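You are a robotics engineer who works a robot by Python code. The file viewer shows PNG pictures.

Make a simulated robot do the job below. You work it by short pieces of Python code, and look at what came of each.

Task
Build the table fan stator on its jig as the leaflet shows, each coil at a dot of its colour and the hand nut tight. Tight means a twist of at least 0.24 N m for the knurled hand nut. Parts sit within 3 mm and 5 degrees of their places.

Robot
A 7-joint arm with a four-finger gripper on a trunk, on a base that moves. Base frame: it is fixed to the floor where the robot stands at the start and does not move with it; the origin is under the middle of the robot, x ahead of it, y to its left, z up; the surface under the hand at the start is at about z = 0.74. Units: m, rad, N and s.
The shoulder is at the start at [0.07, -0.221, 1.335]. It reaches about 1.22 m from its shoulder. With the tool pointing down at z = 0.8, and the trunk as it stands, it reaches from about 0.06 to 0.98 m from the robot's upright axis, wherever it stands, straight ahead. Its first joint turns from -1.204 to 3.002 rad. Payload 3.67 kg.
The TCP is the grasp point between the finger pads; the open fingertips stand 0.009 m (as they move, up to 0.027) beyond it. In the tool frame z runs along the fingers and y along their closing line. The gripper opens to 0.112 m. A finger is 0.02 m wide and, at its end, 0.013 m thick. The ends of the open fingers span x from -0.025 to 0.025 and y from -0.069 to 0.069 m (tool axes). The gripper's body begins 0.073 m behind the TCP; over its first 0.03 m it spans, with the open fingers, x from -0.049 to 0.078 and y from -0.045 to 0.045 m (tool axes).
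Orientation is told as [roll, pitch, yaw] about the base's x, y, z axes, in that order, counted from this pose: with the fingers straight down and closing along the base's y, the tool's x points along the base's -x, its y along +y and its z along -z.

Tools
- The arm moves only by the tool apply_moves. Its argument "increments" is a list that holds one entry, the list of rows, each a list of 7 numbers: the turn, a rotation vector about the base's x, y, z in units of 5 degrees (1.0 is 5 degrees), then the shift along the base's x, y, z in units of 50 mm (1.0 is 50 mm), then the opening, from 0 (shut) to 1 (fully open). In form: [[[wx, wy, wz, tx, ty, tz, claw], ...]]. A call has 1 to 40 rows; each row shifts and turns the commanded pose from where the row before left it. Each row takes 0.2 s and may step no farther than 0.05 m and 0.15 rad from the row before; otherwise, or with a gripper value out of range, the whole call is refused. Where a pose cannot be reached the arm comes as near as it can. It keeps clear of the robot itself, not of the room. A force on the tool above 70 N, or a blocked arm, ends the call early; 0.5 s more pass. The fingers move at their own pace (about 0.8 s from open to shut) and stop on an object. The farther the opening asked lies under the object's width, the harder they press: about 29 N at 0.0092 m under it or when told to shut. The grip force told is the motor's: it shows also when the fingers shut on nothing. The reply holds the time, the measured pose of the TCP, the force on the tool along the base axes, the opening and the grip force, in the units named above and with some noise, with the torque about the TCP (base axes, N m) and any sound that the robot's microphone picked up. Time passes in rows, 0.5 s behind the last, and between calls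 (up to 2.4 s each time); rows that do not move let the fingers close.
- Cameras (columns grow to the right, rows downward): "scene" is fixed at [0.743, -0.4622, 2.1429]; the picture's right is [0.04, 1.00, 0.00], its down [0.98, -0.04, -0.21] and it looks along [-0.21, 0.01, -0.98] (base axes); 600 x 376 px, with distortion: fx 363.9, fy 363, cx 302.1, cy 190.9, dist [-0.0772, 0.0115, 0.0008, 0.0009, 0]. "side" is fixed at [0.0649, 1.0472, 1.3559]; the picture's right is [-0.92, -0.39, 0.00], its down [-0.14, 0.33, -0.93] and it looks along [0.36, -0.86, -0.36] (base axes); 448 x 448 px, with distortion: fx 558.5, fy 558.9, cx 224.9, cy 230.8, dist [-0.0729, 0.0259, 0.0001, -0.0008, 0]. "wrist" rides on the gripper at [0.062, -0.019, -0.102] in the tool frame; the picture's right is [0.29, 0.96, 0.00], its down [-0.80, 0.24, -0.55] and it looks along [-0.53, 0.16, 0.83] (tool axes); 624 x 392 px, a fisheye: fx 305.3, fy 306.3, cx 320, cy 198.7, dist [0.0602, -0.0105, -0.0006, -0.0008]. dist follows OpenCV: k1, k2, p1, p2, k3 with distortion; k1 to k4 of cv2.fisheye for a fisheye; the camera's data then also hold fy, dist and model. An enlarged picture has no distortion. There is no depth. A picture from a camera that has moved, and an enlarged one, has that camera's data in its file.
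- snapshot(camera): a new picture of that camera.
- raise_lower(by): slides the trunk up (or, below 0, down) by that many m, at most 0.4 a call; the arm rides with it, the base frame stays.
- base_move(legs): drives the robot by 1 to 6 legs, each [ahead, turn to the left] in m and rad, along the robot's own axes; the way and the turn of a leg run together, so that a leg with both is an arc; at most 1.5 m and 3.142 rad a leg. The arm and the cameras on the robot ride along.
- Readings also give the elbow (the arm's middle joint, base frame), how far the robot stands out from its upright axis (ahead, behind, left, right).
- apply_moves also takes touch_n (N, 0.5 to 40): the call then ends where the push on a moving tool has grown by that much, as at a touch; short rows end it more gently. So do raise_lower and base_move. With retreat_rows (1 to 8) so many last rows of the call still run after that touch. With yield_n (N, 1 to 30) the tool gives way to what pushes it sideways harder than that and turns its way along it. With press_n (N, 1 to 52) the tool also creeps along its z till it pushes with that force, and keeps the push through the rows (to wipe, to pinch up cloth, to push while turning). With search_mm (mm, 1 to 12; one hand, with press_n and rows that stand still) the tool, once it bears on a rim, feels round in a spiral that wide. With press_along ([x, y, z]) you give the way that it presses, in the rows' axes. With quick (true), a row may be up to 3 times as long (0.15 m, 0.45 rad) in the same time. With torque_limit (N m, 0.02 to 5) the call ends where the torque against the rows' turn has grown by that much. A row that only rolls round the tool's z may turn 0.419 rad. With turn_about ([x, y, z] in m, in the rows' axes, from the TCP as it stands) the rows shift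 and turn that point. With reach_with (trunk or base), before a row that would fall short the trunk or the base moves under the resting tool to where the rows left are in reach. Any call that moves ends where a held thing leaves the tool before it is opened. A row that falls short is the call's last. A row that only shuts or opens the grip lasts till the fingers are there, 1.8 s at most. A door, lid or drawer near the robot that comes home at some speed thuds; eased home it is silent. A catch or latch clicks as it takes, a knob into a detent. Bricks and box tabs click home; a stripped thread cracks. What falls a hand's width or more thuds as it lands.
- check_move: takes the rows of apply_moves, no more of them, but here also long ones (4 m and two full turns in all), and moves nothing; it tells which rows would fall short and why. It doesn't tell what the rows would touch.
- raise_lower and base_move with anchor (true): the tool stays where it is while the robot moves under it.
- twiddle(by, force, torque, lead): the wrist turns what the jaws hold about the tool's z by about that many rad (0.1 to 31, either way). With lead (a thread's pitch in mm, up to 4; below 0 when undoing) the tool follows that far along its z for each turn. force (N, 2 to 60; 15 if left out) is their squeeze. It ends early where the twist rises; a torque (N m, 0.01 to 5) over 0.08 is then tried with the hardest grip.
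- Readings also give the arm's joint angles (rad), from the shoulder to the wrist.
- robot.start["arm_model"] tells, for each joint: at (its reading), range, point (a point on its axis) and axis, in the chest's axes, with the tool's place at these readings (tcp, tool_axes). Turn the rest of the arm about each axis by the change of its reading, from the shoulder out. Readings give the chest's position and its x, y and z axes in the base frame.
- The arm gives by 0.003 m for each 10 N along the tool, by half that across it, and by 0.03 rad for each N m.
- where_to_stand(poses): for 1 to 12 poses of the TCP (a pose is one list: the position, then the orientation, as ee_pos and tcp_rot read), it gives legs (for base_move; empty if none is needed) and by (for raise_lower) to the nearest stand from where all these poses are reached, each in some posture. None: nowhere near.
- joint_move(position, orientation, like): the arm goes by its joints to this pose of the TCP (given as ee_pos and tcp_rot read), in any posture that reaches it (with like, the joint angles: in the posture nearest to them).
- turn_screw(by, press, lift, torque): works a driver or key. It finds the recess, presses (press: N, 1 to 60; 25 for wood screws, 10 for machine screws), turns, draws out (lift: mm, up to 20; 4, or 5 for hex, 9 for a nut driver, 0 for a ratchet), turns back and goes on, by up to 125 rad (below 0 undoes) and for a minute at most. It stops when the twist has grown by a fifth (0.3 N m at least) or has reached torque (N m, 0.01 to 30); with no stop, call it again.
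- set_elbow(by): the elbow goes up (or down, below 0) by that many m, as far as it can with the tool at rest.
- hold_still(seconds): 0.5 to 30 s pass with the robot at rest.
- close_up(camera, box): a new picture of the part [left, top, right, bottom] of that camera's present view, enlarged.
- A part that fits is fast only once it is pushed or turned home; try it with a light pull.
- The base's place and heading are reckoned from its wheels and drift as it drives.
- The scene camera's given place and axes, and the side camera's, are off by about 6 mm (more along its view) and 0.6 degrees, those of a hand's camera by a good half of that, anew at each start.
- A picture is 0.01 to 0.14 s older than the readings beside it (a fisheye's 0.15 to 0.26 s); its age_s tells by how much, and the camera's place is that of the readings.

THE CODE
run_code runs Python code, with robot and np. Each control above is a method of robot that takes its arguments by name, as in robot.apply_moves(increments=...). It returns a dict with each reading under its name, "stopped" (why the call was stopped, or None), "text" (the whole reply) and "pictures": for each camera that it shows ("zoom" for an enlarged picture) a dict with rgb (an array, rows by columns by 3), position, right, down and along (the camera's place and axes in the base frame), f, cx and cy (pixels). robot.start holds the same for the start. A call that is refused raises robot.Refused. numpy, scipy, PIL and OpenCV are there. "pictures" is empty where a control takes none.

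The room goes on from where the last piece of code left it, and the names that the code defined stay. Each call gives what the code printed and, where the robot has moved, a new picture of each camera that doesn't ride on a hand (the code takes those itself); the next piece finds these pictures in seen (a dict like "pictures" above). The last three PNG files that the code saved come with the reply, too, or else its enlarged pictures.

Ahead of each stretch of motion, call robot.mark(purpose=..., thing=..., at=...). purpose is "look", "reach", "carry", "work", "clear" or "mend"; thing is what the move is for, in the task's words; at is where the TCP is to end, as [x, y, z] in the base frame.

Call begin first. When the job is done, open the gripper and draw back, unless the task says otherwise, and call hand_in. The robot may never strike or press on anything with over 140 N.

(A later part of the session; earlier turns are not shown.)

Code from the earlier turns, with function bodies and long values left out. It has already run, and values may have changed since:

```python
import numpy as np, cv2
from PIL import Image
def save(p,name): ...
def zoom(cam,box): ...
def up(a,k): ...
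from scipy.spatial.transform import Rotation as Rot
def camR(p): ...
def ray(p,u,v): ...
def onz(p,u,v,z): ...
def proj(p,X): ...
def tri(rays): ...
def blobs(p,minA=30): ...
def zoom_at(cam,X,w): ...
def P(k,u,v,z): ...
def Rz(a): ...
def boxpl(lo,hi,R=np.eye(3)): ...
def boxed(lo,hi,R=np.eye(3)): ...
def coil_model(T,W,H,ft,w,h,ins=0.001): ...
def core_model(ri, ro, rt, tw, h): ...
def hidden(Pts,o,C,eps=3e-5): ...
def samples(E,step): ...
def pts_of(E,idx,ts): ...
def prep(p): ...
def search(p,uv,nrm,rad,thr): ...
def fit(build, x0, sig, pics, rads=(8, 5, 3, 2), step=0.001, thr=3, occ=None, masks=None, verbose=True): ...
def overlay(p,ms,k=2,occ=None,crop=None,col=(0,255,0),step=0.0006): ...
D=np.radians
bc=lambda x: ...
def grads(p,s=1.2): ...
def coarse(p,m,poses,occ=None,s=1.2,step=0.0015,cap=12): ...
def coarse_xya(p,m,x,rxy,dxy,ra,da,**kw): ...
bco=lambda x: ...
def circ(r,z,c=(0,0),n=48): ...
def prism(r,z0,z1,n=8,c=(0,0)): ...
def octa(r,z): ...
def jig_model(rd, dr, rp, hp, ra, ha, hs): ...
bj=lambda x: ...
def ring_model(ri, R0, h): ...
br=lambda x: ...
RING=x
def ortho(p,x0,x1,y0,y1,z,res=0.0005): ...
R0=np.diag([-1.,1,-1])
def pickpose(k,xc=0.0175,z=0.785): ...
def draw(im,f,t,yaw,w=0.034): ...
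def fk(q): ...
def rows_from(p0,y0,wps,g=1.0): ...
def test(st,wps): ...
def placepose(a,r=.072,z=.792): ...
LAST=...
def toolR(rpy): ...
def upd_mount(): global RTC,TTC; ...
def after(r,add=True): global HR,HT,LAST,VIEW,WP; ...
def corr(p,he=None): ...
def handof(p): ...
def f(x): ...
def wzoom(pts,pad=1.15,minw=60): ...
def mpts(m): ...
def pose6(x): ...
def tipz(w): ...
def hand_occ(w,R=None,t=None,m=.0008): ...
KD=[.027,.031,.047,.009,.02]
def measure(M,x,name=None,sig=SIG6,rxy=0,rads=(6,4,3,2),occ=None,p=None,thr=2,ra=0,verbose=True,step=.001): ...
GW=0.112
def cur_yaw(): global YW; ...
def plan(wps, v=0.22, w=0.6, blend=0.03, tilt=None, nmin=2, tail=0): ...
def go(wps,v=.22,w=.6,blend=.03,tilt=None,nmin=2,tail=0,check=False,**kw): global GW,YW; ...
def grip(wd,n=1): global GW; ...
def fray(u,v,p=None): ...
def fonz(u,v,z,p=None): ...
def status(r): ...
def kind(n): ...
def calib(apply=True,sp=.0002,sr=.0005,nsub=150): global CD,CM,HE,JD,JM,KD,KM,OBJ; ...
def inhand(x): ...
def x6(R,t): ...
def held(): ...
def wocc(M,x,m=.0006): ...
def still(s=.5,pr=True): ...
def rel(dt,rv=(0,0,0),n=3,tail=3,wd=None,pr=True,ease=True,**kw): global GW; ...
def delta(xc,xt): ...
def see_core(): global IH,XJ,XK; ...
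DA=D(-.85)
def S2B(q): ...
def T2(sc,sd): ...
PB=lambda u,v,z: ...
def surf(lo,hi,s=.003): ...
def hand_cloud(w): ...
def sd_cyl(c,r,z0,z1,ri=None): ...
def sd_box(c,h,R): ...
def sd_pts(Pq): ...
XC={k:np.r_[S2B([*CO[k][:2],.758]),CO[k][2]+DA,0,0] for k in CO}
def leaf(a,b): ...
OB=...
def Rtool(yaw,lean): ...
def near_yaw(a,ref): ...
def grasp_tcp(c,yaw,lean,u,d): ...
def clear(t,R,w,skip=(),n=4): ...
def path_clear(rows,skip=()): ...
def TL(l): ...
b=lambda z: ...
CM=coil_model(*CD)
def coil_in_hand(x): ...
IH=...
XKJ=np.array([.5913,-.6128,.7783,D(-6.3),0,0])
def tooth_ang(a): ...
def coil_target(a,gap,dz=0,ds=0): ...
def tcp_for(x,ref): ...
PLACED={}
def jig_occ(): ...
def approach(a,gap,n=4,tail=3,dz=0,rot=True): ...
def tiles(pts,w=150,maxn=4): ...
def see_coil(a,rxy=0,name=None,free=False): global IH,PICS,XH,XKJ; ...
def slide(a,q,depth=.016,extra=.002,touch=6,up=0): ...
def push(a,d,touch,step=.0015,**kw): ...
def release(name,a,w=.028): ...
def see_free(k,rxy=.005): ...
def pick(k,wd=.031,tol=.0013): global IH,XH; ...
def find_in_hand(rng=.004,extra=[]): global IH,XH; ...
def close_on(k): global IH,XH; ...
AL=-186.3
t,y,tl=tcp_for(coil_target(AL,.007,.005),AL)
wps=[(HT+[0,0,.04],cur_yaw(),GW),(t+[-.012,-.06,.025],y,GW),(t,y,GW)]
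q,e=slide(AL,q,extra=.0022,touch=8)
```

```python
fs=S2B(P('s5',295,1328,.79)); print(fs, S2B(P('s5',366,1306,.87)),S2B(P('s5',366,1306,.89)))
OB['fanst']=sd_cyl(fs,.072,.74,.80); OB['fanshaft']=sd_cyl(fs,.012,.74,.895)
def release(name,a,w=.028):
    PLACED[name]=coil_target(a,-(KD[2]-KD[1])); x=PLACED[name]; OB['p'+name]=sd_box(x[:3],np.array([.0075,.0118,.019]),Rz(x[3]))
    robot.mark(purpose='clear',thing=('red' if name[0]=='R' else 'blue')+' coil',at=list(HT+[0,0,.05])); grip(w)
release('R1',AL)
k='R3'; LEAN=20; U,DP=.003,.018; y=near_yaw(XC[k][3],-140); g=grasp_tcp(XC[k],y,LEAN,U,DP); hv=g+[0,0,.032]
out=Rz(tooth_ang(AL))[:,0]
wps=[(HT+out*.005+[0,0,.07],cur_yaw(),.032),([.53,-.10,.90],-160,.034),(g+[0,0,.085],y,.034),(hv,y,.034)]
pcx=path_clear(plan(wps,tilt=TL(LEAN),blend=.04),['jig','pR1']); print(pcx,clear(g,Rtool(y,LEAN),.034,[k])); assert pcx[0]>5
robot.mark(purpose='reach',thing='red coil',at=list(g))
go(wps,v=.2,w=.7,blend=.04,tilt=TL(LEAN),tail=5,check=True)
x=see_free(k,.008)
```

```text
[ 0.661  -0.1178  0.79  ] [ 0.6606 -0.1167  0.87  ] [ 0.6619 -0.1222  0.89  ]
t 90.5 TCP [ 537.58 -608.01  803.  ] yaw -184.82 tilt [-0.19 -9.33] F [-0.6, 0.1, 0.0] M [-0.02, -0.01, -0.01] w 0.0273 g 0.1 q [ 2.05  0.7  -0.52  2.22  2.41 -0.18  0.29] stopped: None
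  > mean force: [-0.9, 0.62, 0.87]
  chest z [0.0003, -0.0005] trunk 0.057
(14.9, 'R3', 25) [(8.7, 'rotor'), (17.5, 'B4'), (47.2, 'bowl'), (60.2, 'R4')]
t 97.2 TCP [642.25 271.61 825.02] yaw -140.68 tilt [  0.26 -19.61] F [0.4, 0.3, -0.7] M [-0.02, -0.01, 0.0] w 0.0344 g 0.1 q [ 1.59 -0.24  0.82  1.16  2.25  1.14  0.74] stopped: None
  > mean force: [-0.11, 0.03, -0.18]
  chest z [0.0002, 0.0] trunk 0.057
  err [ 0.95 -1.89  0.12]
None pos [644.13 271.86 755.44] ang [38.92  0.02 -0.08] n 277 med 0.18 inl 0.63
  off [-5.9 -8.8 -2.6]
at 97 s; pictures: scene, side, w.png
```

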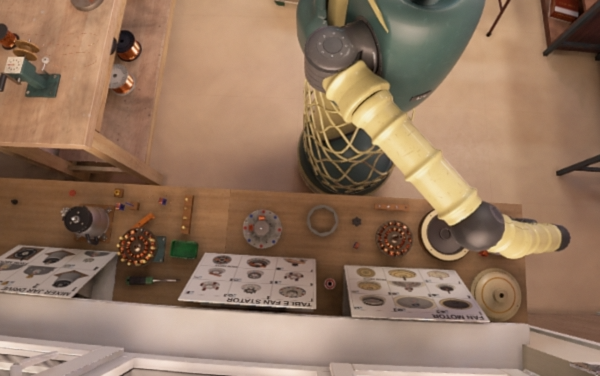

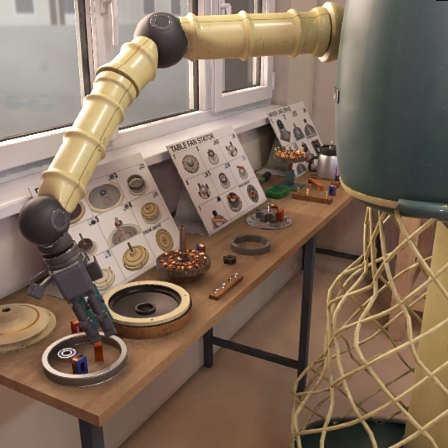

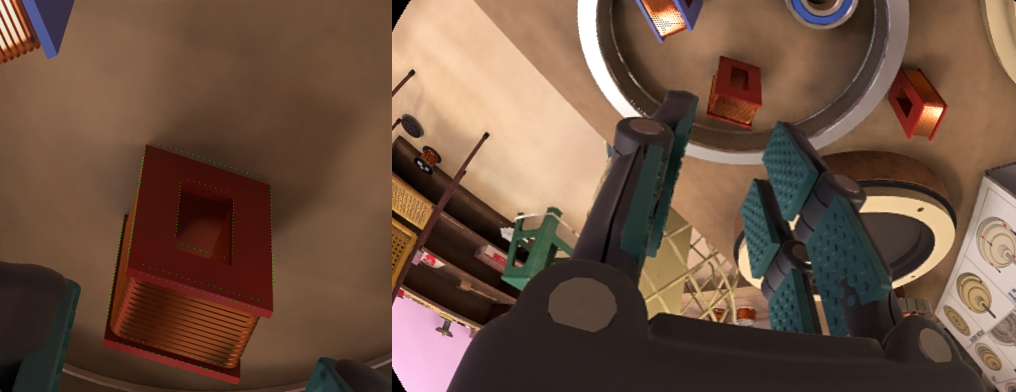

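```python
def shift_map(names,d):
    d=np.array(d,float)
    for n in names:
        if n in OB: OB[n]=(lambda f:lambda Q:f(Q-d))(OB[n])
        if n in XC: XC[n][:3]+=d
shift_map(['R3','R4','B4','rotor','bowl','cover'],x[:3]-XC['R3'][:3])
x4=measure(CM,XC['R4'],rxy=.005,ra=4,thr=1.5); print(XC['R4'])
pick('R3',wd=.034,tol=.0016)
```

```text
None pos [730.49 219.13 758.01] ang [-29.89  -0.02  -0.17] n 348 med 0.26 inl 0.93
[ 0.7315  0.2182  0.7554 -0.5376  0.      0.    ]
None pos [643.92 271.07 755.92] ang [41.15  0.12 -0.21] n 316 med 0.46 inl 0.55
  off [-0.2 -0.8  0.5]
t 99.6 TCP [636.85 265.74 791.46] yaw -138.86 tilt [  0.05 -19.93] F [0.3, 0.1, 0.0] M [0.02, -0.03, 0.02] w 0.0344 g 0.1 q [ 1.54 -0.25  0.8   1.14  2.22  1.12  0.72] stopped: None
  > mean force: [0.41, 0.15, -0.08]
  chest z [0.0002, 0.0001] trunk 0.057
  err [1.42 2.08 0.65]
None pos [644.8  272.53 755.84] ang [40.96 -0.75  0.14] n 302 med 0.58 inl 0.57
  tip u 3.86 side -0.10 depth 17.26
t 100.2 TCP [637.15 265.76 791.24] yaw -138.86 tilt [  0.03 -19.92] F [-0.1, -0.6, 0.6] M [0.03, 0.0, -0.01] w 0.0235 g 28.5 q [ 1.54 -0.25  0.8   1.14  2.22  1.12  0.72] stopped: None
  > mean force: [-0.12, 0.18, 0.28]
  chest z [0.0002, 0.0] trunk 0.057
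n [(687, 690)] med|r| 0.25 inl 0.89
  tip u 2.68 side 0.14 depth 19.85
  in hand [22.2  -0.24 27.08] [ 0.9397  0.0367 -0.3402]
at 100 s; pictures: scene, side, w.png
```

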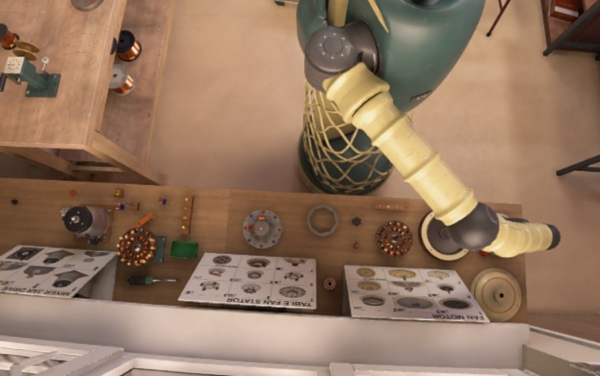

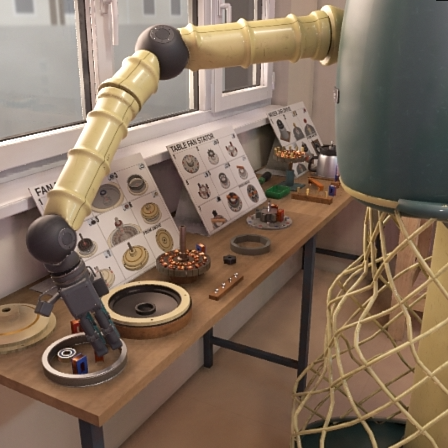

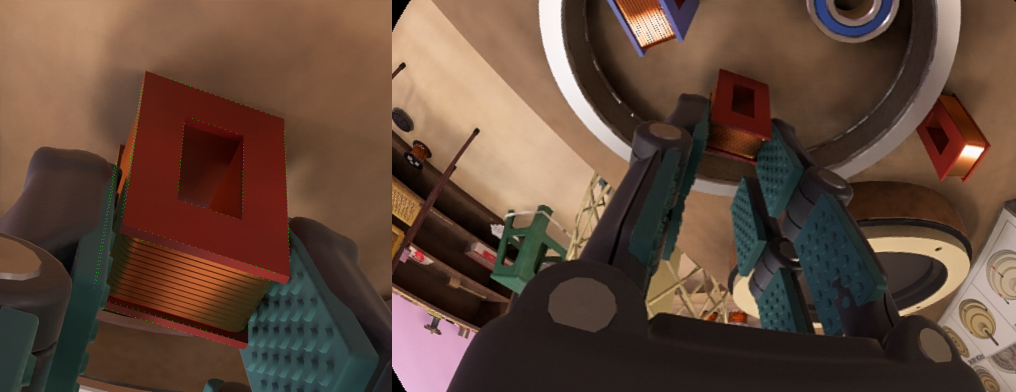

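```python
def locate(x,rxy=.005,rz=.004,ra=3,extra=[]):
    x=np.array([*x[:4],0,0]); m=(*CM,*pose6(x)); p=wzoom(mpts(m),pad=1.5); oc=hand_occ(LAST['grip_width'])+extra
    los=x[:3]-p['position']; los/=abs(los[2]); best=None
    for dz in np.arange(-rz,rz+1e-9,.002):
        y=x.copy(); y[:3]-=los*dz; g=coarse_xya(p,(*CM,*pose6(y)),y[[0,1,3]],rxy,.0003,0,2,occ=oc,s=2.0,cap=6); y[[0,1,3]]=g
        y=fit(lambda x:(*CM,*pose6(x)),y,[.01,.01,.01,.1,.003,.003],[p],rads=(8,5,3,2),thr=1.2,occ=[oc],verbose=False)
        if best is None or fit.last['inl']>best[0]: best=(fit.last['inl'],y)
    x=best[1]; print('  coil',(x[:3]*1e3).round(2),np.degrees(x[3:]).round(2),'inl %.2f'%best[0]); measure.im=overlay(p,[(*CM,*pose6(x))],k=1,occ=oc,step=.001); locate.inl=best[0]; return x
def see_free(k,rxy=.005):
    x=locate(XC[k],rxy); print('  off',((x[:3]-XC[k][:3])*1e3).round(1)); save(np.hstack([cv2.resize(measure.im,(392,392),interpolation=cv2.INTER_AREA),WP['rgb']]),'w.png'); return x
def pick(k,wd=.032,tol=.0013):
    global IH,XH
    still(.5,False); x=see_free(k); assert locate.inl>.72; y=near_yaw(x[3],cur_yaw())+.5; g=grasp_tcp(x,y,LEAN,U,DP)
    go([(g,y,wd)],v=.05,tilt=TL(LEAN),tail=3)
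    x=locate(x,.003,.002); q=coil_in_hand(x); XH=x
    if abs(q[0]-U)<tol and abs(q[1])<.002 and abs(q[2]-DP)<.003: close_on(k)
    else: save(measure.im,'w.png')
shift_map(['R4','B4','rotor','bowl','cover'],[-.001,.0005,.0026])
AL=-5.5; t,y,tl=tcp_for(coil_target(AL,.007,.005),AL)
wps=[(HT+[0,0,.10],cur_yaw(),GW),([.535,-.10,.92],-70,GW),(t+[0,.02,.06],y,GW),(t,y,GW)]
pcx=path_clear(plan(wps,tilt=tl,blend=.04),['rotor']); print(t,y,np.degrees(tl),pcx,clear(t,Rz(D(y))@Rot.from_rotvec(tl).as_matrix()@R0,.0235)); assert pcx[0]>5
robot.mark(purpose='carry',thing='red coil',at=list(tcp_for(coil_target(AL,-.016),AL)[0]))
go(wps,v=.19,w=.7,tilt=tl,blend=.04,tail=5,check=True); still(1,False); q,e=see_coil(AL,.005)
```

```text
[ 0.6637 -0.6191  0.8074] -3.4710798049274842 [  0.004  -19.9006   0.    ] (8.9, 'jig', 27) [(9.6, 'jig'), (21.1, 'leaf'), (38.1, 'stud'), (40.5, 'pR2')]
Traceback (most recent call last):
  File "code47", line 24, in <module>
    go(wps,v=.19,w=.7,tilt=tl,blend=.04,tail=5,check=True); still(1,False); q,e=see_coil(AL,.005)
    ~~^^^^^^^^^^^^^^^^^^^^^^^^^^^^^^^^^^^^^^^^^^^^^^^^^^^^
  File "code17", line 32, in go
    c=robot.check_move(increments=[rows])['text']; assert c.startswith('every'),c
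                                                          ~~~~~~~~~~~~^^^^^^^^^
AssertionError: would fall short: row 20 (row 20: joint 4 at its end (1 is at the shoulder); short by 0.01 m and 0.017 rad; another posture of the arm reaches the last pose; with reach_with the robot looks for a place from which the rows are in reach)
at 100 s; pictures: scene, side
```

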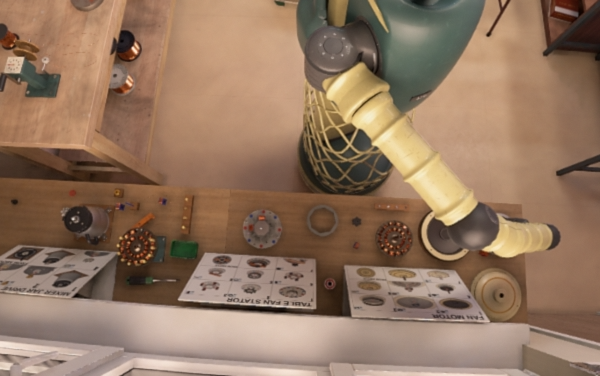

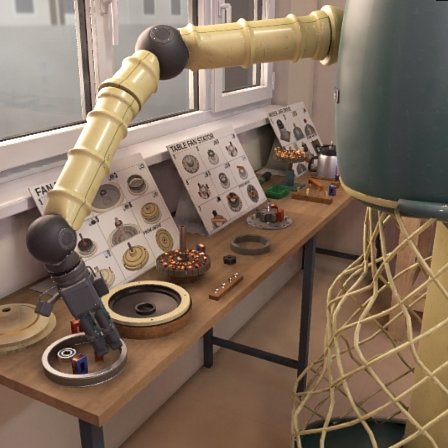

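```python
wps=[(HT+[0,0,.10],cur_yaw(),GW),([.575,-.11,.90],-72,GW),([.645,-.36,.875],-35,GW),(t+[0,.02,.055],y,GW),(t,y,GW)]
pcx=path_clear(plan(wps,tilt=tl,blend=.04),['rotor','jig']); print(pcx); assert pcx[0]>12
go(wps,v=.19,w=.7,tilt=tl,blend=.04,tail=5,check=True); still(1,False); q,e=see_coil(AL,.005)
```

```text
(15.3, 'B4', 0)
t 107.3 TCP [ 662.26 -619.91  807.34] yaw -3.40 tilt [ -0.17 -20.08] F [-0.1, 0.1, 0.3] M [-0.01, 0.0, 0.02] w 0.0235 g 29.0 q [ 2.18  0.88 -0.48  2.19 -0.32  0.56 -0.28] stopped: None
  > mean force: [0.13, 0.18, -0.5]
  chest z [0.0004, -0.0006] trunk 0.057
  err [-1.4  -0.81 -0.09]
  core [ 592.3  -613.08  778.66] [-4.97 -0.08 -0.09] n 708 med 0.18 inl 0.86 | coil n 600 med 0.28 inl 0.87
  window: gap 4.06 side -1.07 up 5.88 ang [ 0.14 -0.34 -0.25] in hand [22.25 -0.06 26.64]
at 108 s; pictures: scene, side, w.png
```

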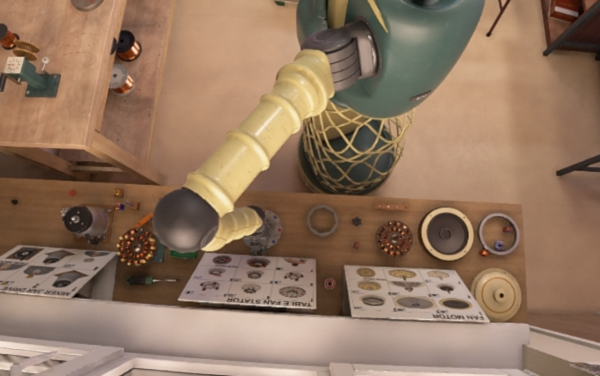

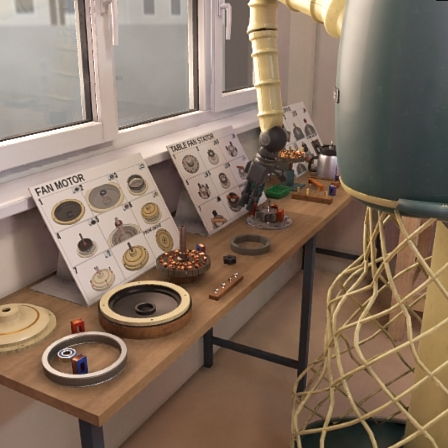

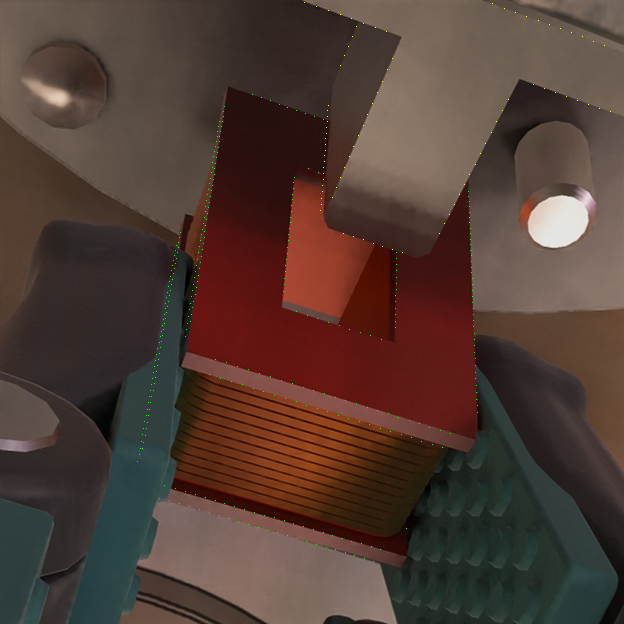

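```python
def insert(thing,depth=.016,extra=.0022,touch=8):
    global q,e
    q,e=approach(AL,.0015,tail=4)
    if abs(q[1])<.0007 and abs(q[2])<.0005 and q[0]>.0007 and abs(e).max()<D(1):
        robot.mark(purpose='work',thing=thing,at=list(tcp_for(coil_target(AL,-depth),AL)[0])); q,e=slide(AL,q,depth=depth,extra=extra,touch=touch)
    else: print('not yet in line')
print(IH[0][:,0]); insert('red coil')
```

```text
[ 0.9413  0.0312 -0.3361]
t 110.0 TCP [ 660.53 -618.7   801.5 ] yaw -2.86 tilt [ -0.05 -19.53] F [-0.9, 0.0, -0.1] M [-0.01, -0.02, -0.01] w 0.0235 g 28.6 q [ 2.17  0.89 -0.47  2.18 -0.33  0.56 -0.29] stopped: None
  > mean force: [-0.03, -0.21, -0.58]
  chest z [0.0004, -0.0006] trunk 0.057
  asked [-2.2   1.4  -6.11] went [-1.84  1.11 -5.85]
  core [ 592.12 -612.45  778.76] [-4.92 -0.04 -0.01] n 733 med 0.17 inl 0.86 | coil n 552 med 0.23 inl 0.87
  window: gap 2.15 side -0.89 up 0.00 ang [0.17 0.23 0.51] in hand [22.22 -0.   26.86]
not yet in line
at 110 s; pictures: scene, side, w.png
```

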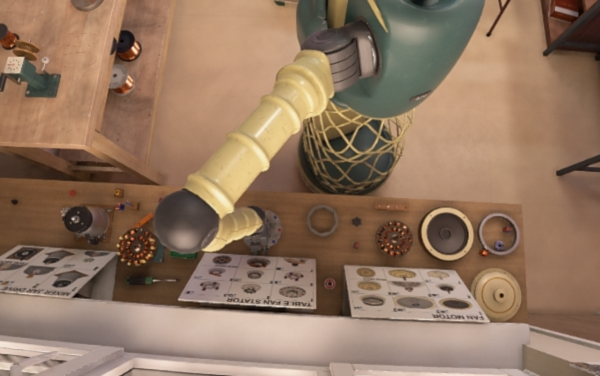

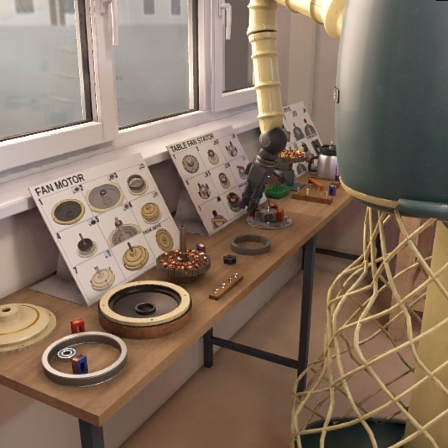

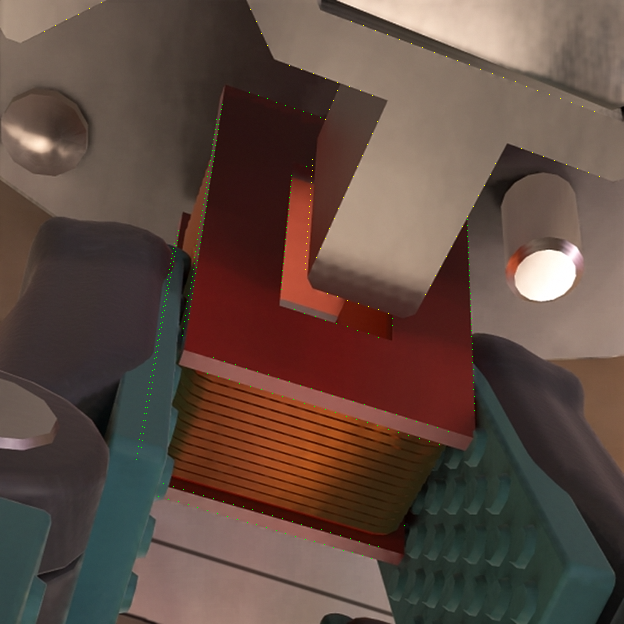

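```python
robot.mark(purpose='work',thing='red coil',at=list(tcp_for(coil_target(AL,-.016),AL)[0])); q,e=slide(AL,q,extra=.0022,touch=8)
```

```text
t 112.1 TCP [ 655.76 -617.56  802.73] yaw -2.82 tilt [ -0.12 -19.88] F [-0.2, -1.5, 0.4] M [-0.03, 0.01, 0.03] w 0.0235 g 28.5 q [ 2.16  0.89 -0.47  2.19 -0.33  0.57 -0.29] stopped: stopped in row 8: the force on the tool changed by as much as was asked; the commanded pose now lies on the row's line, as far along as the tool got
  > stopped in row 8: the force on the tool changed by as much as was asked; the commanded pose now lies on the row's line, as far along as the tool got
  chest z [0.0005, -0.0007] trunk 0.057
  went [-4.85  0.73  1.23] rows 13
  core [ 592.21 -612.58  779.44] [-4.87 -0.07  0.04] n 678 med 0.16 inl 0.88 | coil n 486 med 0.25 inl 0.94
  window: gap -2.43 side -0.07 up 0.39 ang [ 0.24 -0.56  0.8 ] in hand [22.08  0.06 26.95]
at 112 s; pictures: scene, side, w.png
```

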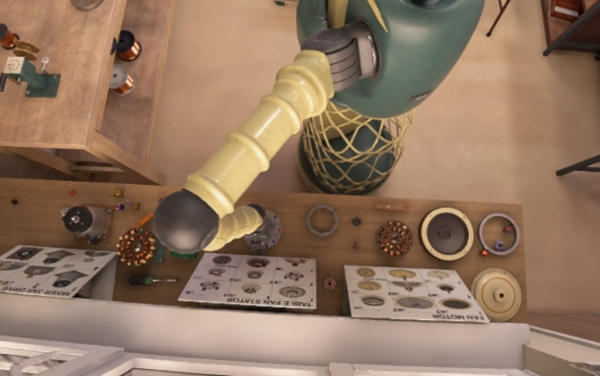

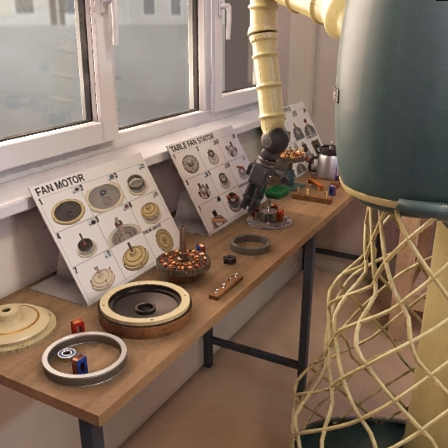

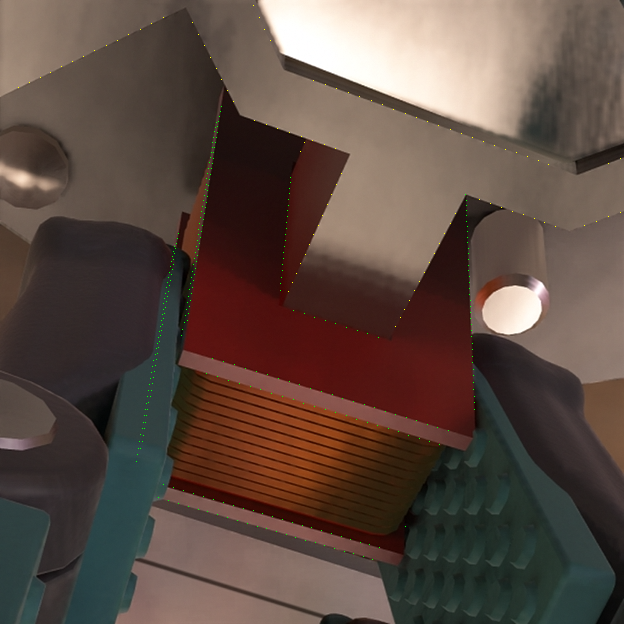

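```python
push(AL,.016+q[0]+.0024,10,step=.002); q,e=see_coil(AL,rxy=.002); save(np.array(Image.open('w.png'))[150:,:][::1,::1],'w.png')
```

```text
t 113.9 TCP [ 642.5  -615.78  802.18] yaw -2.79 tilt [ -0.23 -19.69] F [5.2, -1.6, 4.2] M [-0.07, -0.17, -0.01] w 0.0235 g 29.2 q [ 2.16  0.9  -0.48  2.21 -0.34  0.6  -0.29] stopped: None
  chest z [0.0006, -0.0007] trunk 0.057
  went [-13.36   0.65  -0.54] rows 8 F [ 5.3 -1.2  4.2]
  core [ 591.41 -612.15  779.1 ] [-4.79 -0.04 -0.18] n 676 med 0.17 inl 0.87 | coil n 252 med 0.44 inl 0.92
  window: gap -14.32 side 0.69 up -0.64 ang [ 1.83 -0.75  2.34] in hand [21.55  0.85 27.85]
at 114 s; pictures: scene, side, w.png
```

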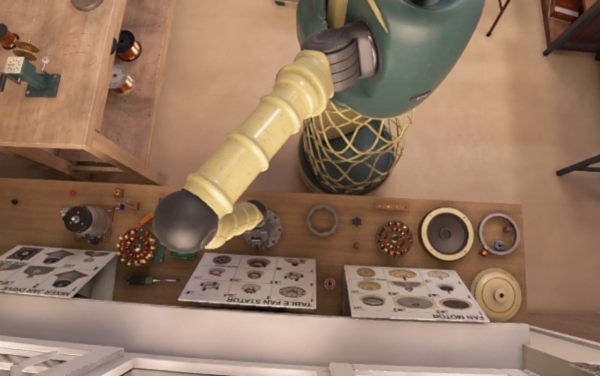

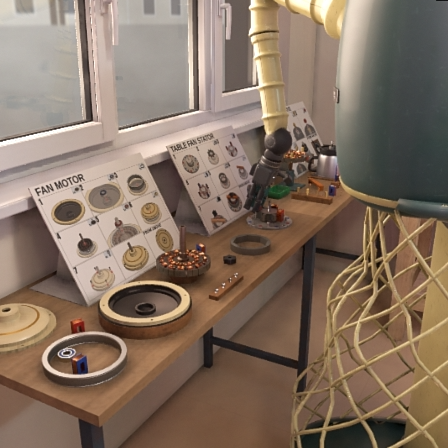

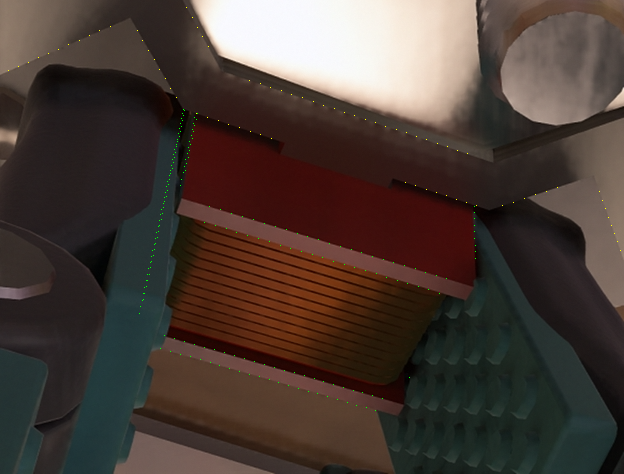

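```python
R=Rz(tooth_ang(AL)); IHK=(IH[0],IH[1]); r=rel(R@[-.0012,-.0004,.001],rv=[0,0,-D(.6)],n=3,tail=2); print(R.T@r['mean force'])
def peek(a,w=130):
    c=XKJ[:3]+Rz(tooth_ang(a))@[.034,0,.002]; p=wzoom(np.array([c]),minw=w); peek.p=p; save(p['rgb'][140:500],'w.png')
peek(AL)
```

```text
t 115.0 TCP [ 641.6  -616.13  802.43] yaw -3.24 tilt [ -0.35 -19.99] F [7.7, -2.2, 0.1] M [-0.04, -0.18, -0.05] w 0.0235 g 28.7 q [ 2.16  0.9  -0.48  2.21 -0.33  0.61 -0.29] stopped: None
  > mean force: [7.24, -1.82, 0.08]
  chest z [0.0009, -0.0008] trunk 0.057
  asked [-1.23 -0.3   1.  ] went [-0.9  -0.35  0.25]
[ 7.3667 -1.209   0.08  ]
at 115 s; pictures: scene, side, w.png
```

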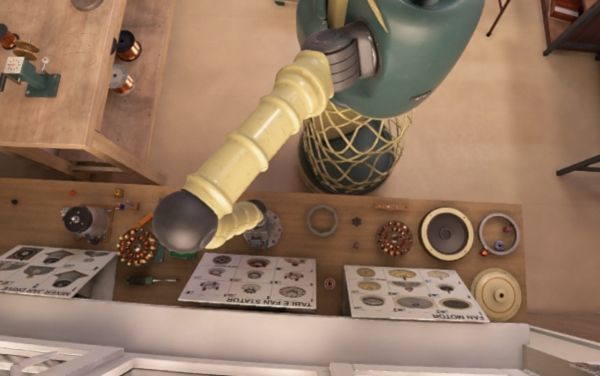

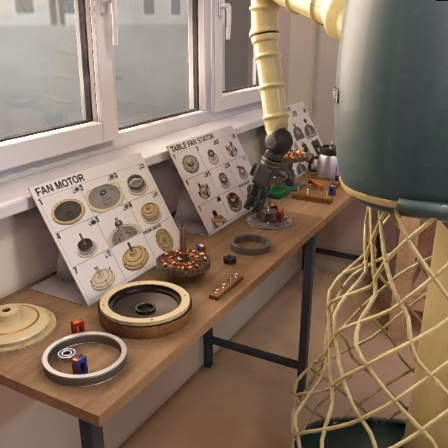

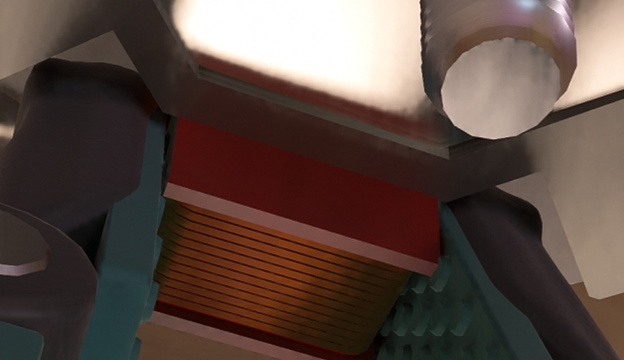

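```python
def release(name,a,w=.028,back=0):
    PLACED[name]=coil_target(a,-(KD[2]-KD[1])); x=PLACED[name]; OB['p'+name]=sd_box(x[:3],np.array([.0075,.0118,.019]),Rz(x[3]))
    robot.mark(purpose='clear',thing=('red' if name[0]=='R' else 'blue')+' coil',at=list(HT+[0,0,.05]))
    if back: rel(Rz(tooth_ang(a))@[back,0,0],n=1,tail=1,wd=w)
    else: grip(w)
release('R3',AL,back=.0013)
k='R4'; XC[k][3]=x4[3]; LEAN=10; U,DP=.002,.019; y=near_yaw(XC[k][3],-30); g=grasp_tcp(XC[k],y,LEAN,U,DP); hv=g+[0,0,.032]
out=Rz(tooth_ang(AL))[:,0]
wps=[(HT+out*.004+[0,0,.065],cur_yaw(),.032),([.635,-.36,.875],-10,.034),([.58,-.11,.90],-17,.034),(g+[0,0,.085],y,.034),(hv,y,.034)]
pcx=path_clear(plan(wps,tilt=TL(LEAN),blend=.04),['jig','pR3']); print(pcx,clear(g,Rtool(y,LEAN),.034,[k])); assert pcx[0]>5
robot.mark(purpose='reach',thing='red coil',at=list(g))
go(wps,v=.2,w=.7,blend=.04,tilt=TL(LEAN),tail=5,check=True)
x=see_free(k)
def jigview(name='j.png'):
    p=zoom_at('scene',[.5921,-.6093,.775],44); jigview.p=p; save(up(p['rgb'][:,112:488],1.6),name)
jigview()
```

```text
t 115.7 TCP [ 639.58 -615.46  803.48] yaw -3.81 tilt [ -0.31 -19.57] F [2.0, -0.3, 2.7] M [-0.05, 0.0, 0.0] w 0.027 g 0.3 q [ 2.16  0.89 -0.48  2.21 -0.32  0.6  -0.29] stopped: None
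  chest z [0.0005, -0.0006] trunk 0.057
  asked [ 1.3  -0.11  0.  ] went [-2.02  0.67  1.04]
(12.9, 'R4', 24) [(16.1, 'rotor'), (18.7, 'cover'), (34.6, 'bowl'), (97.6, 'B4')]
t 122.3 TCP [745.02 208.8  819.57] yaw -29.51 tilt [ 0.1  -9.83] F [-0.6, -0.2, 0.4] M [0.01, -0.01, 0.02] w 0.0344 g 0.0 q [ 1.76 -0.2   0.61  1.4   1.91  0.76 -0.9 ] stopped: None
  > mean force: [-0.35, 0.18, 0.16]
  chest z [0.0002, 0.0001] trunk 0.057
  err [-1.02 -0.96 -1.37]
  coil [731.72 220.36 757.76] [-30.26  -0.     0.03] inl 0.86
  off [ 1.2  1.7 -0.3]
at 122 s; pictures: scene, side, w.png, j.png
```

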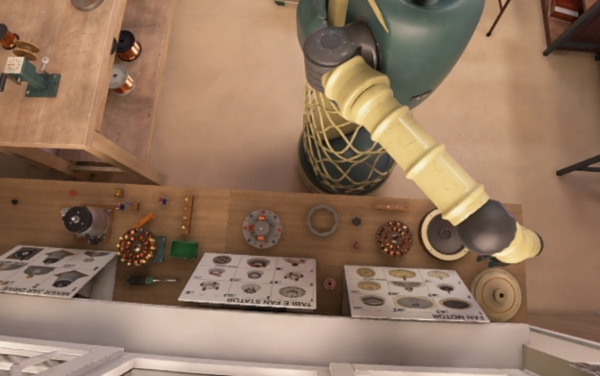

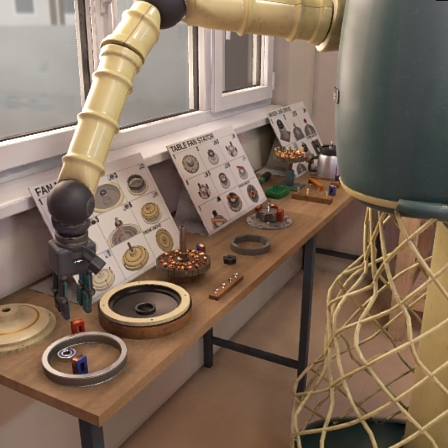

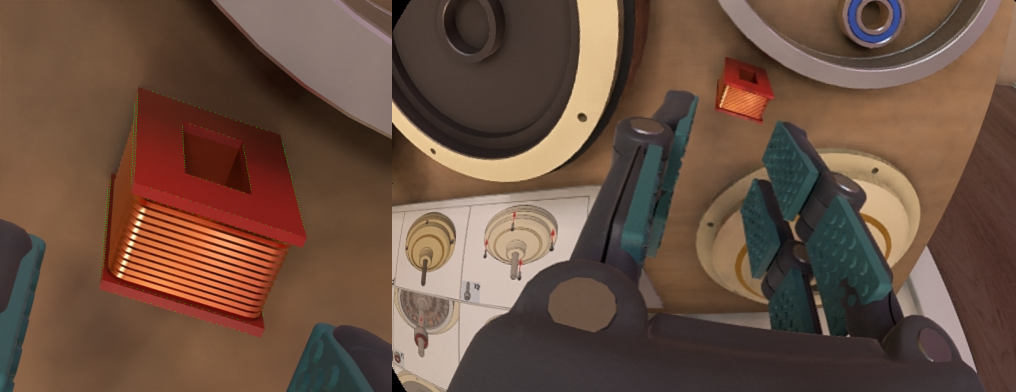

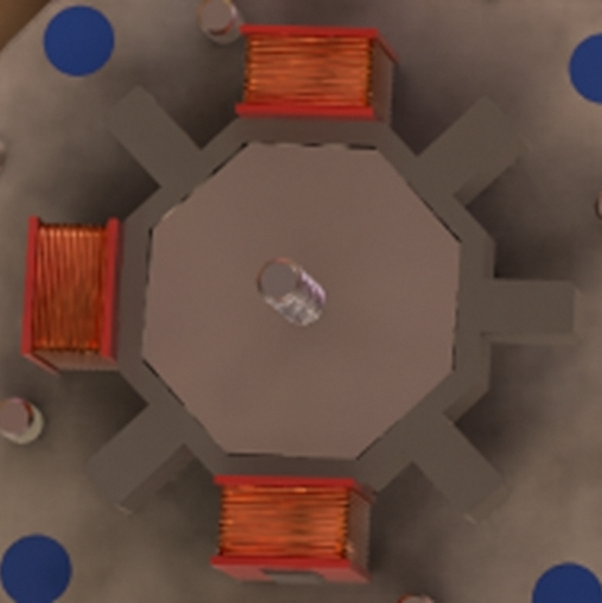

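```python
XC['R4']=x; pick('R4',wd=.034,tol=.002)
```

```text
coil [731.68 220.29 757.6 ] [-30.26  -0.02   0.04] inl 0.85
  off [-0.  -0.1 -0.2]
t 124.7 TCP [748.58 211.48 787.58] yaw -30.11 tilt [ 0.07 -9.91] F [-1.0, 0.3, 1.3] M [-0.02, 0.0, 0.03] w 0.0344 g 0.0 q [ 1.71 -0.23  0.58  1.35  1.9   0.75 -0.9 ] stopped: None
  > mean force: [-0.02, 0.13, -0.2]
  chest z [0.0002, 0.0] trunk 0.057
  err [ 1.33  0.09 -0.93]
  coil [733.43 220.84 757.32] [-30.44   0.04   0.27] inl 0.85
  tip u 2.18 side -0.48 depth 19.62
t 125.3 TCP [748.36 211.92 788.82] yaw -30.01 tilt [ 0.05 -9.88] F [-0.6, -0.3, 1.2] M [0.0, 0.05, 0.0] w 0.0235 g 28.6 q [ 1.71 -0.22  0.58  1.35  1.91  0.75 -0.9 ] stopped: None
  > mean force: [-0.23, -0.24, 0.92]
  chest z [0.0001, -0.0001] trunk 0.057
n [(703, 705)] med|r| 0.18 inl 0.87
  tip u 1.92 side 0.10 depth 18.83
  in hand [23.14 -0.11 27.46] [-0.9841 -0.0073  0.1775]
at 125 s; pictures: scene, side, w.png
```

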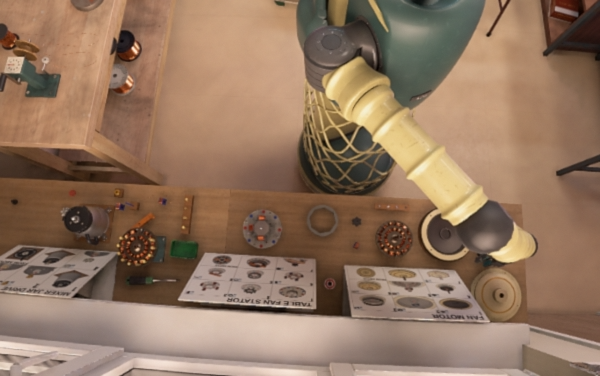

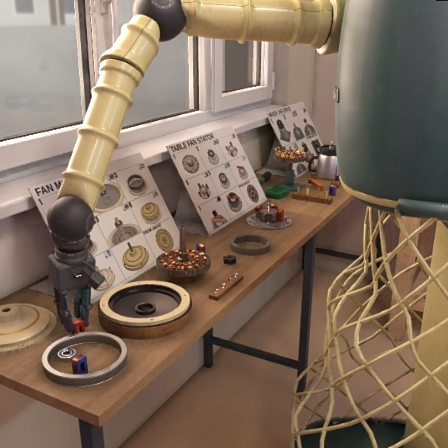

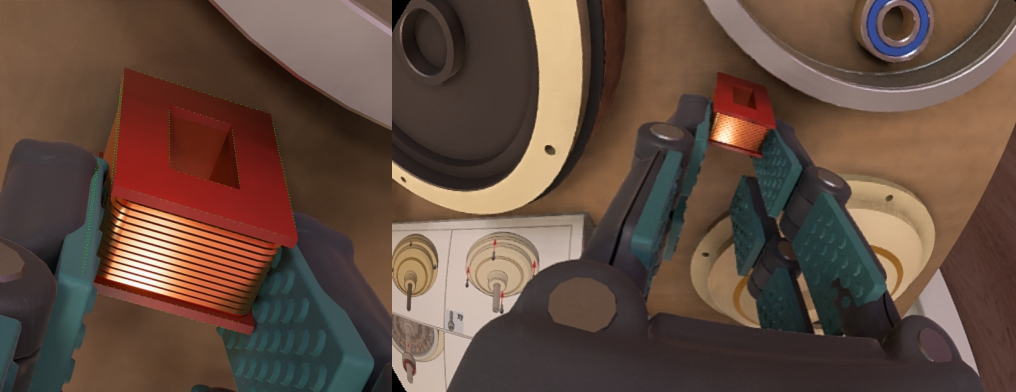

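```python
XR=np.r_[S2B([RING[0],RING[1],.759]),RING[2]+DA,0,0]; OB['ring']=sd_cyl(XR,.06,.74,.76); XN=S2B([.5809,-.246,.76]); OB['nut']=sd_cyl(XN,.019,.74,.763)
AL=84.8; t,y,tl=tcp_for(coil_target(AL,.007,.005),AL)
wps=[(HT+[-.01,0,.095],cur_yaw(),GW),([.575,-.10,.90],27,GW),(t+[0,.05,.035],y,GW),(t,y,GW)]
pcx=path_clear(plan(wps,tilt=tl,blend=.04),['rotor','jig']); print(pcx); assert pcx[0]>12
robot.mark(purpose='carry',thing='red coil',at=list(tcp_for(coil_target(AL,-.016),AL)[0]))
go(wps,v=.19,w=.7,tilt=tl,blend=.04,tail=5,check=True); still(1,False); q,e=see_coil(AL,.005)
```

```text
(26.0, 'cover', 0)
t 131.6 TCP [ 597.27 -534.09  804.99] yaw 85.35 tilt [  0.55 -10.39] F [0.1, 0.0, -1.0] M [0.05, 0.02, 0.01] w 0.0235 g 28.1 q [ 2.15  0.83 -0.4   2.22 -0.54  0.21 -1.53] stopped: None
  > mean force: [-0.17, -0.18, -0.59]
  chest z [0.0004, -0.0006] trunk 0.057
  err [-0.65 -1.15 -0.25]
  core [ 589.75 -612.23  779.17] [-5.02 -0.07 -0.02] n 561 med 0.20 inl 0.78 | coil n 649 med 0.25 inl 0.83
  window: gap 6.27 side -0.46 up 4.74 ang [ 0.37 -0.27 -0.02] in hand [23.    0.03 27.44]
at 133 s; pictures: scene, side, w.png
```

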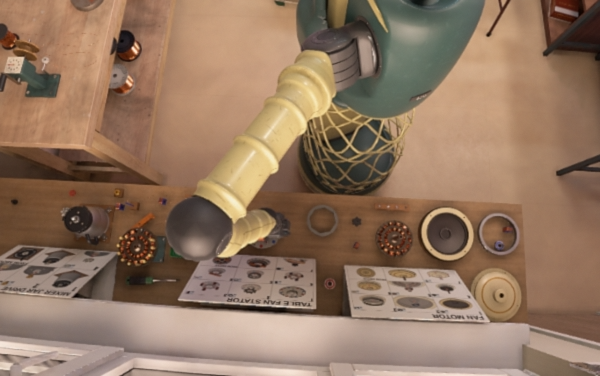

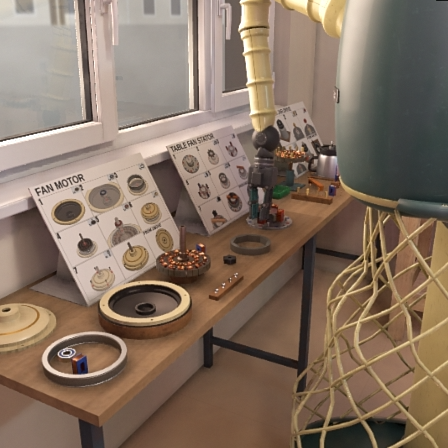

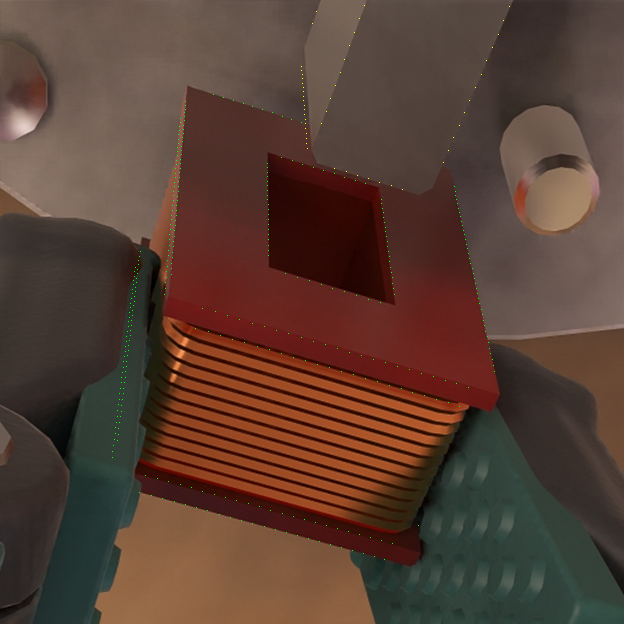

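```python
UP=.0003
def insert(thing,depth=.016,extra=.0018,touch=9):
    global q,e
    q,e=approach(AL,.0016,tail=4,dz=UP)
    if abs(q[1])<.0009 and abs(q[2]-UP)<.0006 and q[0]>.0007 and abs(e).max()<D(1):
        robot.mark(purpose='work',thing=thing,at=list(tcp_for(coil_target(AL,-depth),AL)[0])); q,e=slide(AL,q,depth=depth,extra=extra,touch=touch,up=UP); peek(AL)
    else: print('not yet in line')
insert('red coil')
```

```text
t 134.3 TCP [ 597.56 -537.64  800.31] yaw 85.33 tilt [  0.45 -10.42] F [-0.7, -0.3, 0.5] M [0.02, 0.01, 0.02] w 0.0235 g 28.7 q [ 2.15  0.84 -0.4   2.21 -0.55  0.21 -1.53] stopped: None
  > mean force: [0.09, 0.13, -0.22]
  chest z [0.0004, -0.0006] trunk 0.057
  asked [-0.87 -4.6  -4.37] went [ 0.28 -3.56 -4.69]
  core [ 591.33 -611.15  778.67] [-5.05 -0.03 -0.11] n 608 med 0.20 inl 0.85 | coil n 540 med 0.22 inl 0.80
  window: gap 1.53 side 0.44 up 0.49 ang [ 0.38 -0.25  0.01] in hand [23.01  0.04 27.42]
t 137.2 TCP [ 596.2  -555.16  801.12] yaw 85.35 tilt [  0.59 -10.47] F [-0.8, 2.4, 1.1] M [-0.01, -0.02, -0.06] w 0.0235 g 29.1 q [ 2.18  0.88 -0.44  2.2  -0.58  0.18 -1.54] stopped: None
  chest z [0.0003, -0.0005] trunk 0.057
  went [-17.57  -0.19   0.81] rows 13
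  core [ 591.04 -612.49  779.56] [-5.22  0.    0.1 ] n 619 med 0.18 inl 0.89 | coil n 319 med 0.35 inl 0.63
  window: gap -14.46 side 0.23 up 0.30 ang [ 0.5  -1.12  0.34] in hand [22.81  0.1  27.42]
at 137 s; pictures: scene, side, w.png
```

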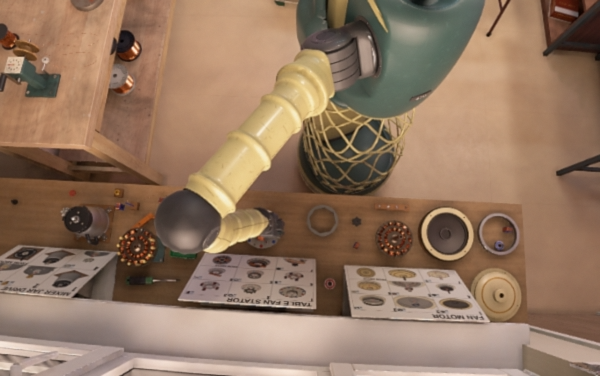

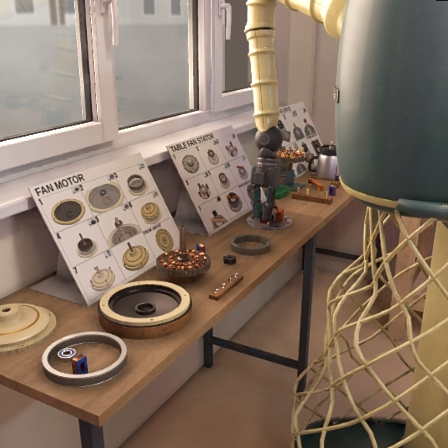

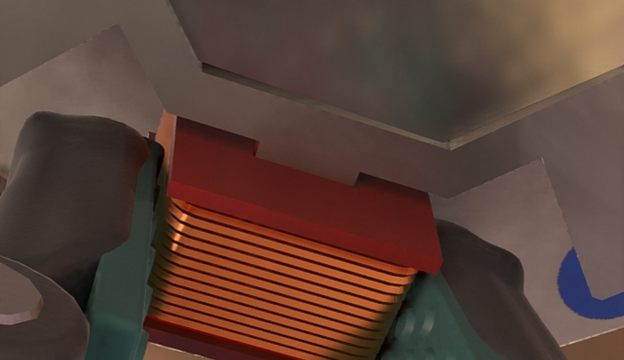

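```python
def nudge(d,n=2):
    R=Rz(tooth_ang(AL)); F=R.T@LAST['wrist_force']; r=rel(R@[-d,np.clip(F[1]*.0002,-.0006,.0006),np.clip(F[2]*.00025,-.001,.001)],n=n,tail=2); print('  F',(R.T@r['mean force']).round(1)); peek(AL)
nudge(.002)
```

```text
t 138.0 TCP [ 595.91 -556.6   800.21] yaw 85.40 tilt [  0.38 -10.66] F [1.4, 6.3, -1.4] M [0.17, -0.05, 0.01] w 0.0235 g 29.0 q [ 2.19  0.89 -0.44  2.2  -0.58  0.18 -1.54] stopped: None
  > mean force: [1.5, 6.77, -1.54]
  chest z [0.0005, -0.0002] trunk 0.057
  asked [-0.38 -1.97  0.28] went [-0.29 -1.44 -0.91]
  F [ 6.9 -0.9 -1.5]
at 138 s; pictures: scene, side, w.png
```

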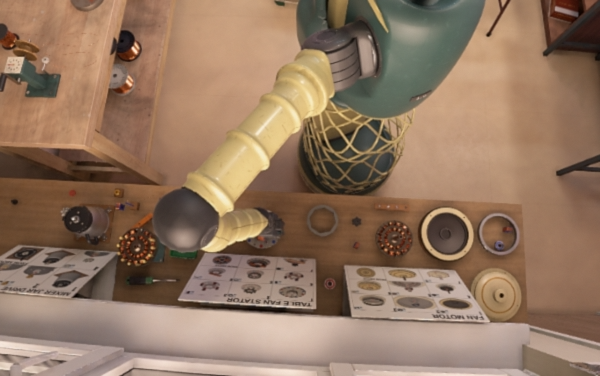

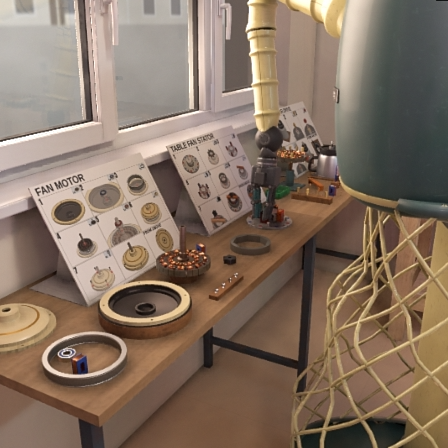

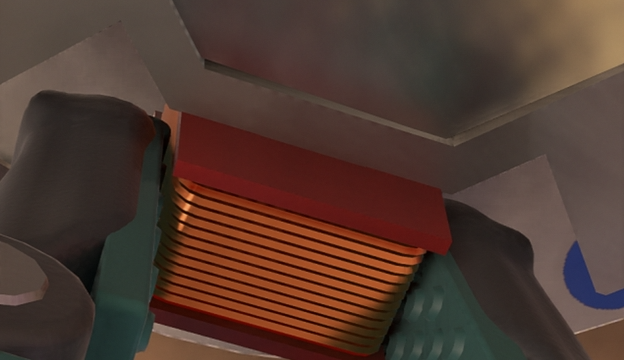

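```python
release('R4',AL,back=.0016)
k='B3'; XC[k][:2]+=[-.002,-.003]; LEAN=0; U,DP=-.0025,.022; y=near_yaw(XC[k][3],57); g=grasp_tcp(XC[k],y,LEAN,U,DP); hv=g+[0,0,.034]
out=Rz(tooth_ang(AL))[:,0]
wps=[(HT+out*.004+[0,0,.05],cur_yaw(),.032),(g+[0,0,.065],y,.034),(hv,y,.034)]
pcx=path_clear(plan(wps,tilt=TL(LEAN),blend=.025),['jig','pR4']); print(pcx,clear(g,Rtool(y,LEAN),.034,[k])); assert pcx[0]>5
robot.mark(purpose='reach',thing='blue coil',at=list(g))
go(wps,v=.17,w=.7,blend=.025,tilt=TL(LEAN),tail=5,check=True)
XC[k]=see_free(k,.006)
```

```text
t 138.5 TCP [ 595.37 -558.1   800.03] yaw 85.27 tilt [  0.37 -10.31] F [0.9, 1.7, 1.0] M [0.0, -0.02, 0.01] w 0.0274 g 0.1 q [ 2.18  0.88 -0.44  2.2  -0.58  0.18 -1.54] stopped: None
  chest z [0.0004, -0.0007] trunk 0.057
  asked [0.15 1.59 0.  ] went [-0.55 -1.5  -0.18]
(13.1, 'B3', 11) [(10.1, 'fanst'), (46.4, 'nut'), (59.3, 'fanshaft'), (97.2, 'ring')]
t 142.6 TCP [ 688.79 -237.67  817.28] yaw 57.27 tilt [ 0.01 -0.25] F [0.0, -0.2, 0.1] M [-0.02, 0.02, 0.02] w 0.033 g 0.1 q [ 2.    0.08  0.    2.13  0.22  0.14 -0.96] stopped: None
  > mean force: [0.13, 0.17, 0.03]
  chest z [0.0003, -0.0003] trunk 0.057
  err [-0.59  0.98  1.31]
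  coil [ 673.2  -259.81  758.82] [57.08 -0.1   0.02] inl 0.87
  off [-1.2  1.9  0.8]
at 143 s; pictures: scene, side, w.png
```

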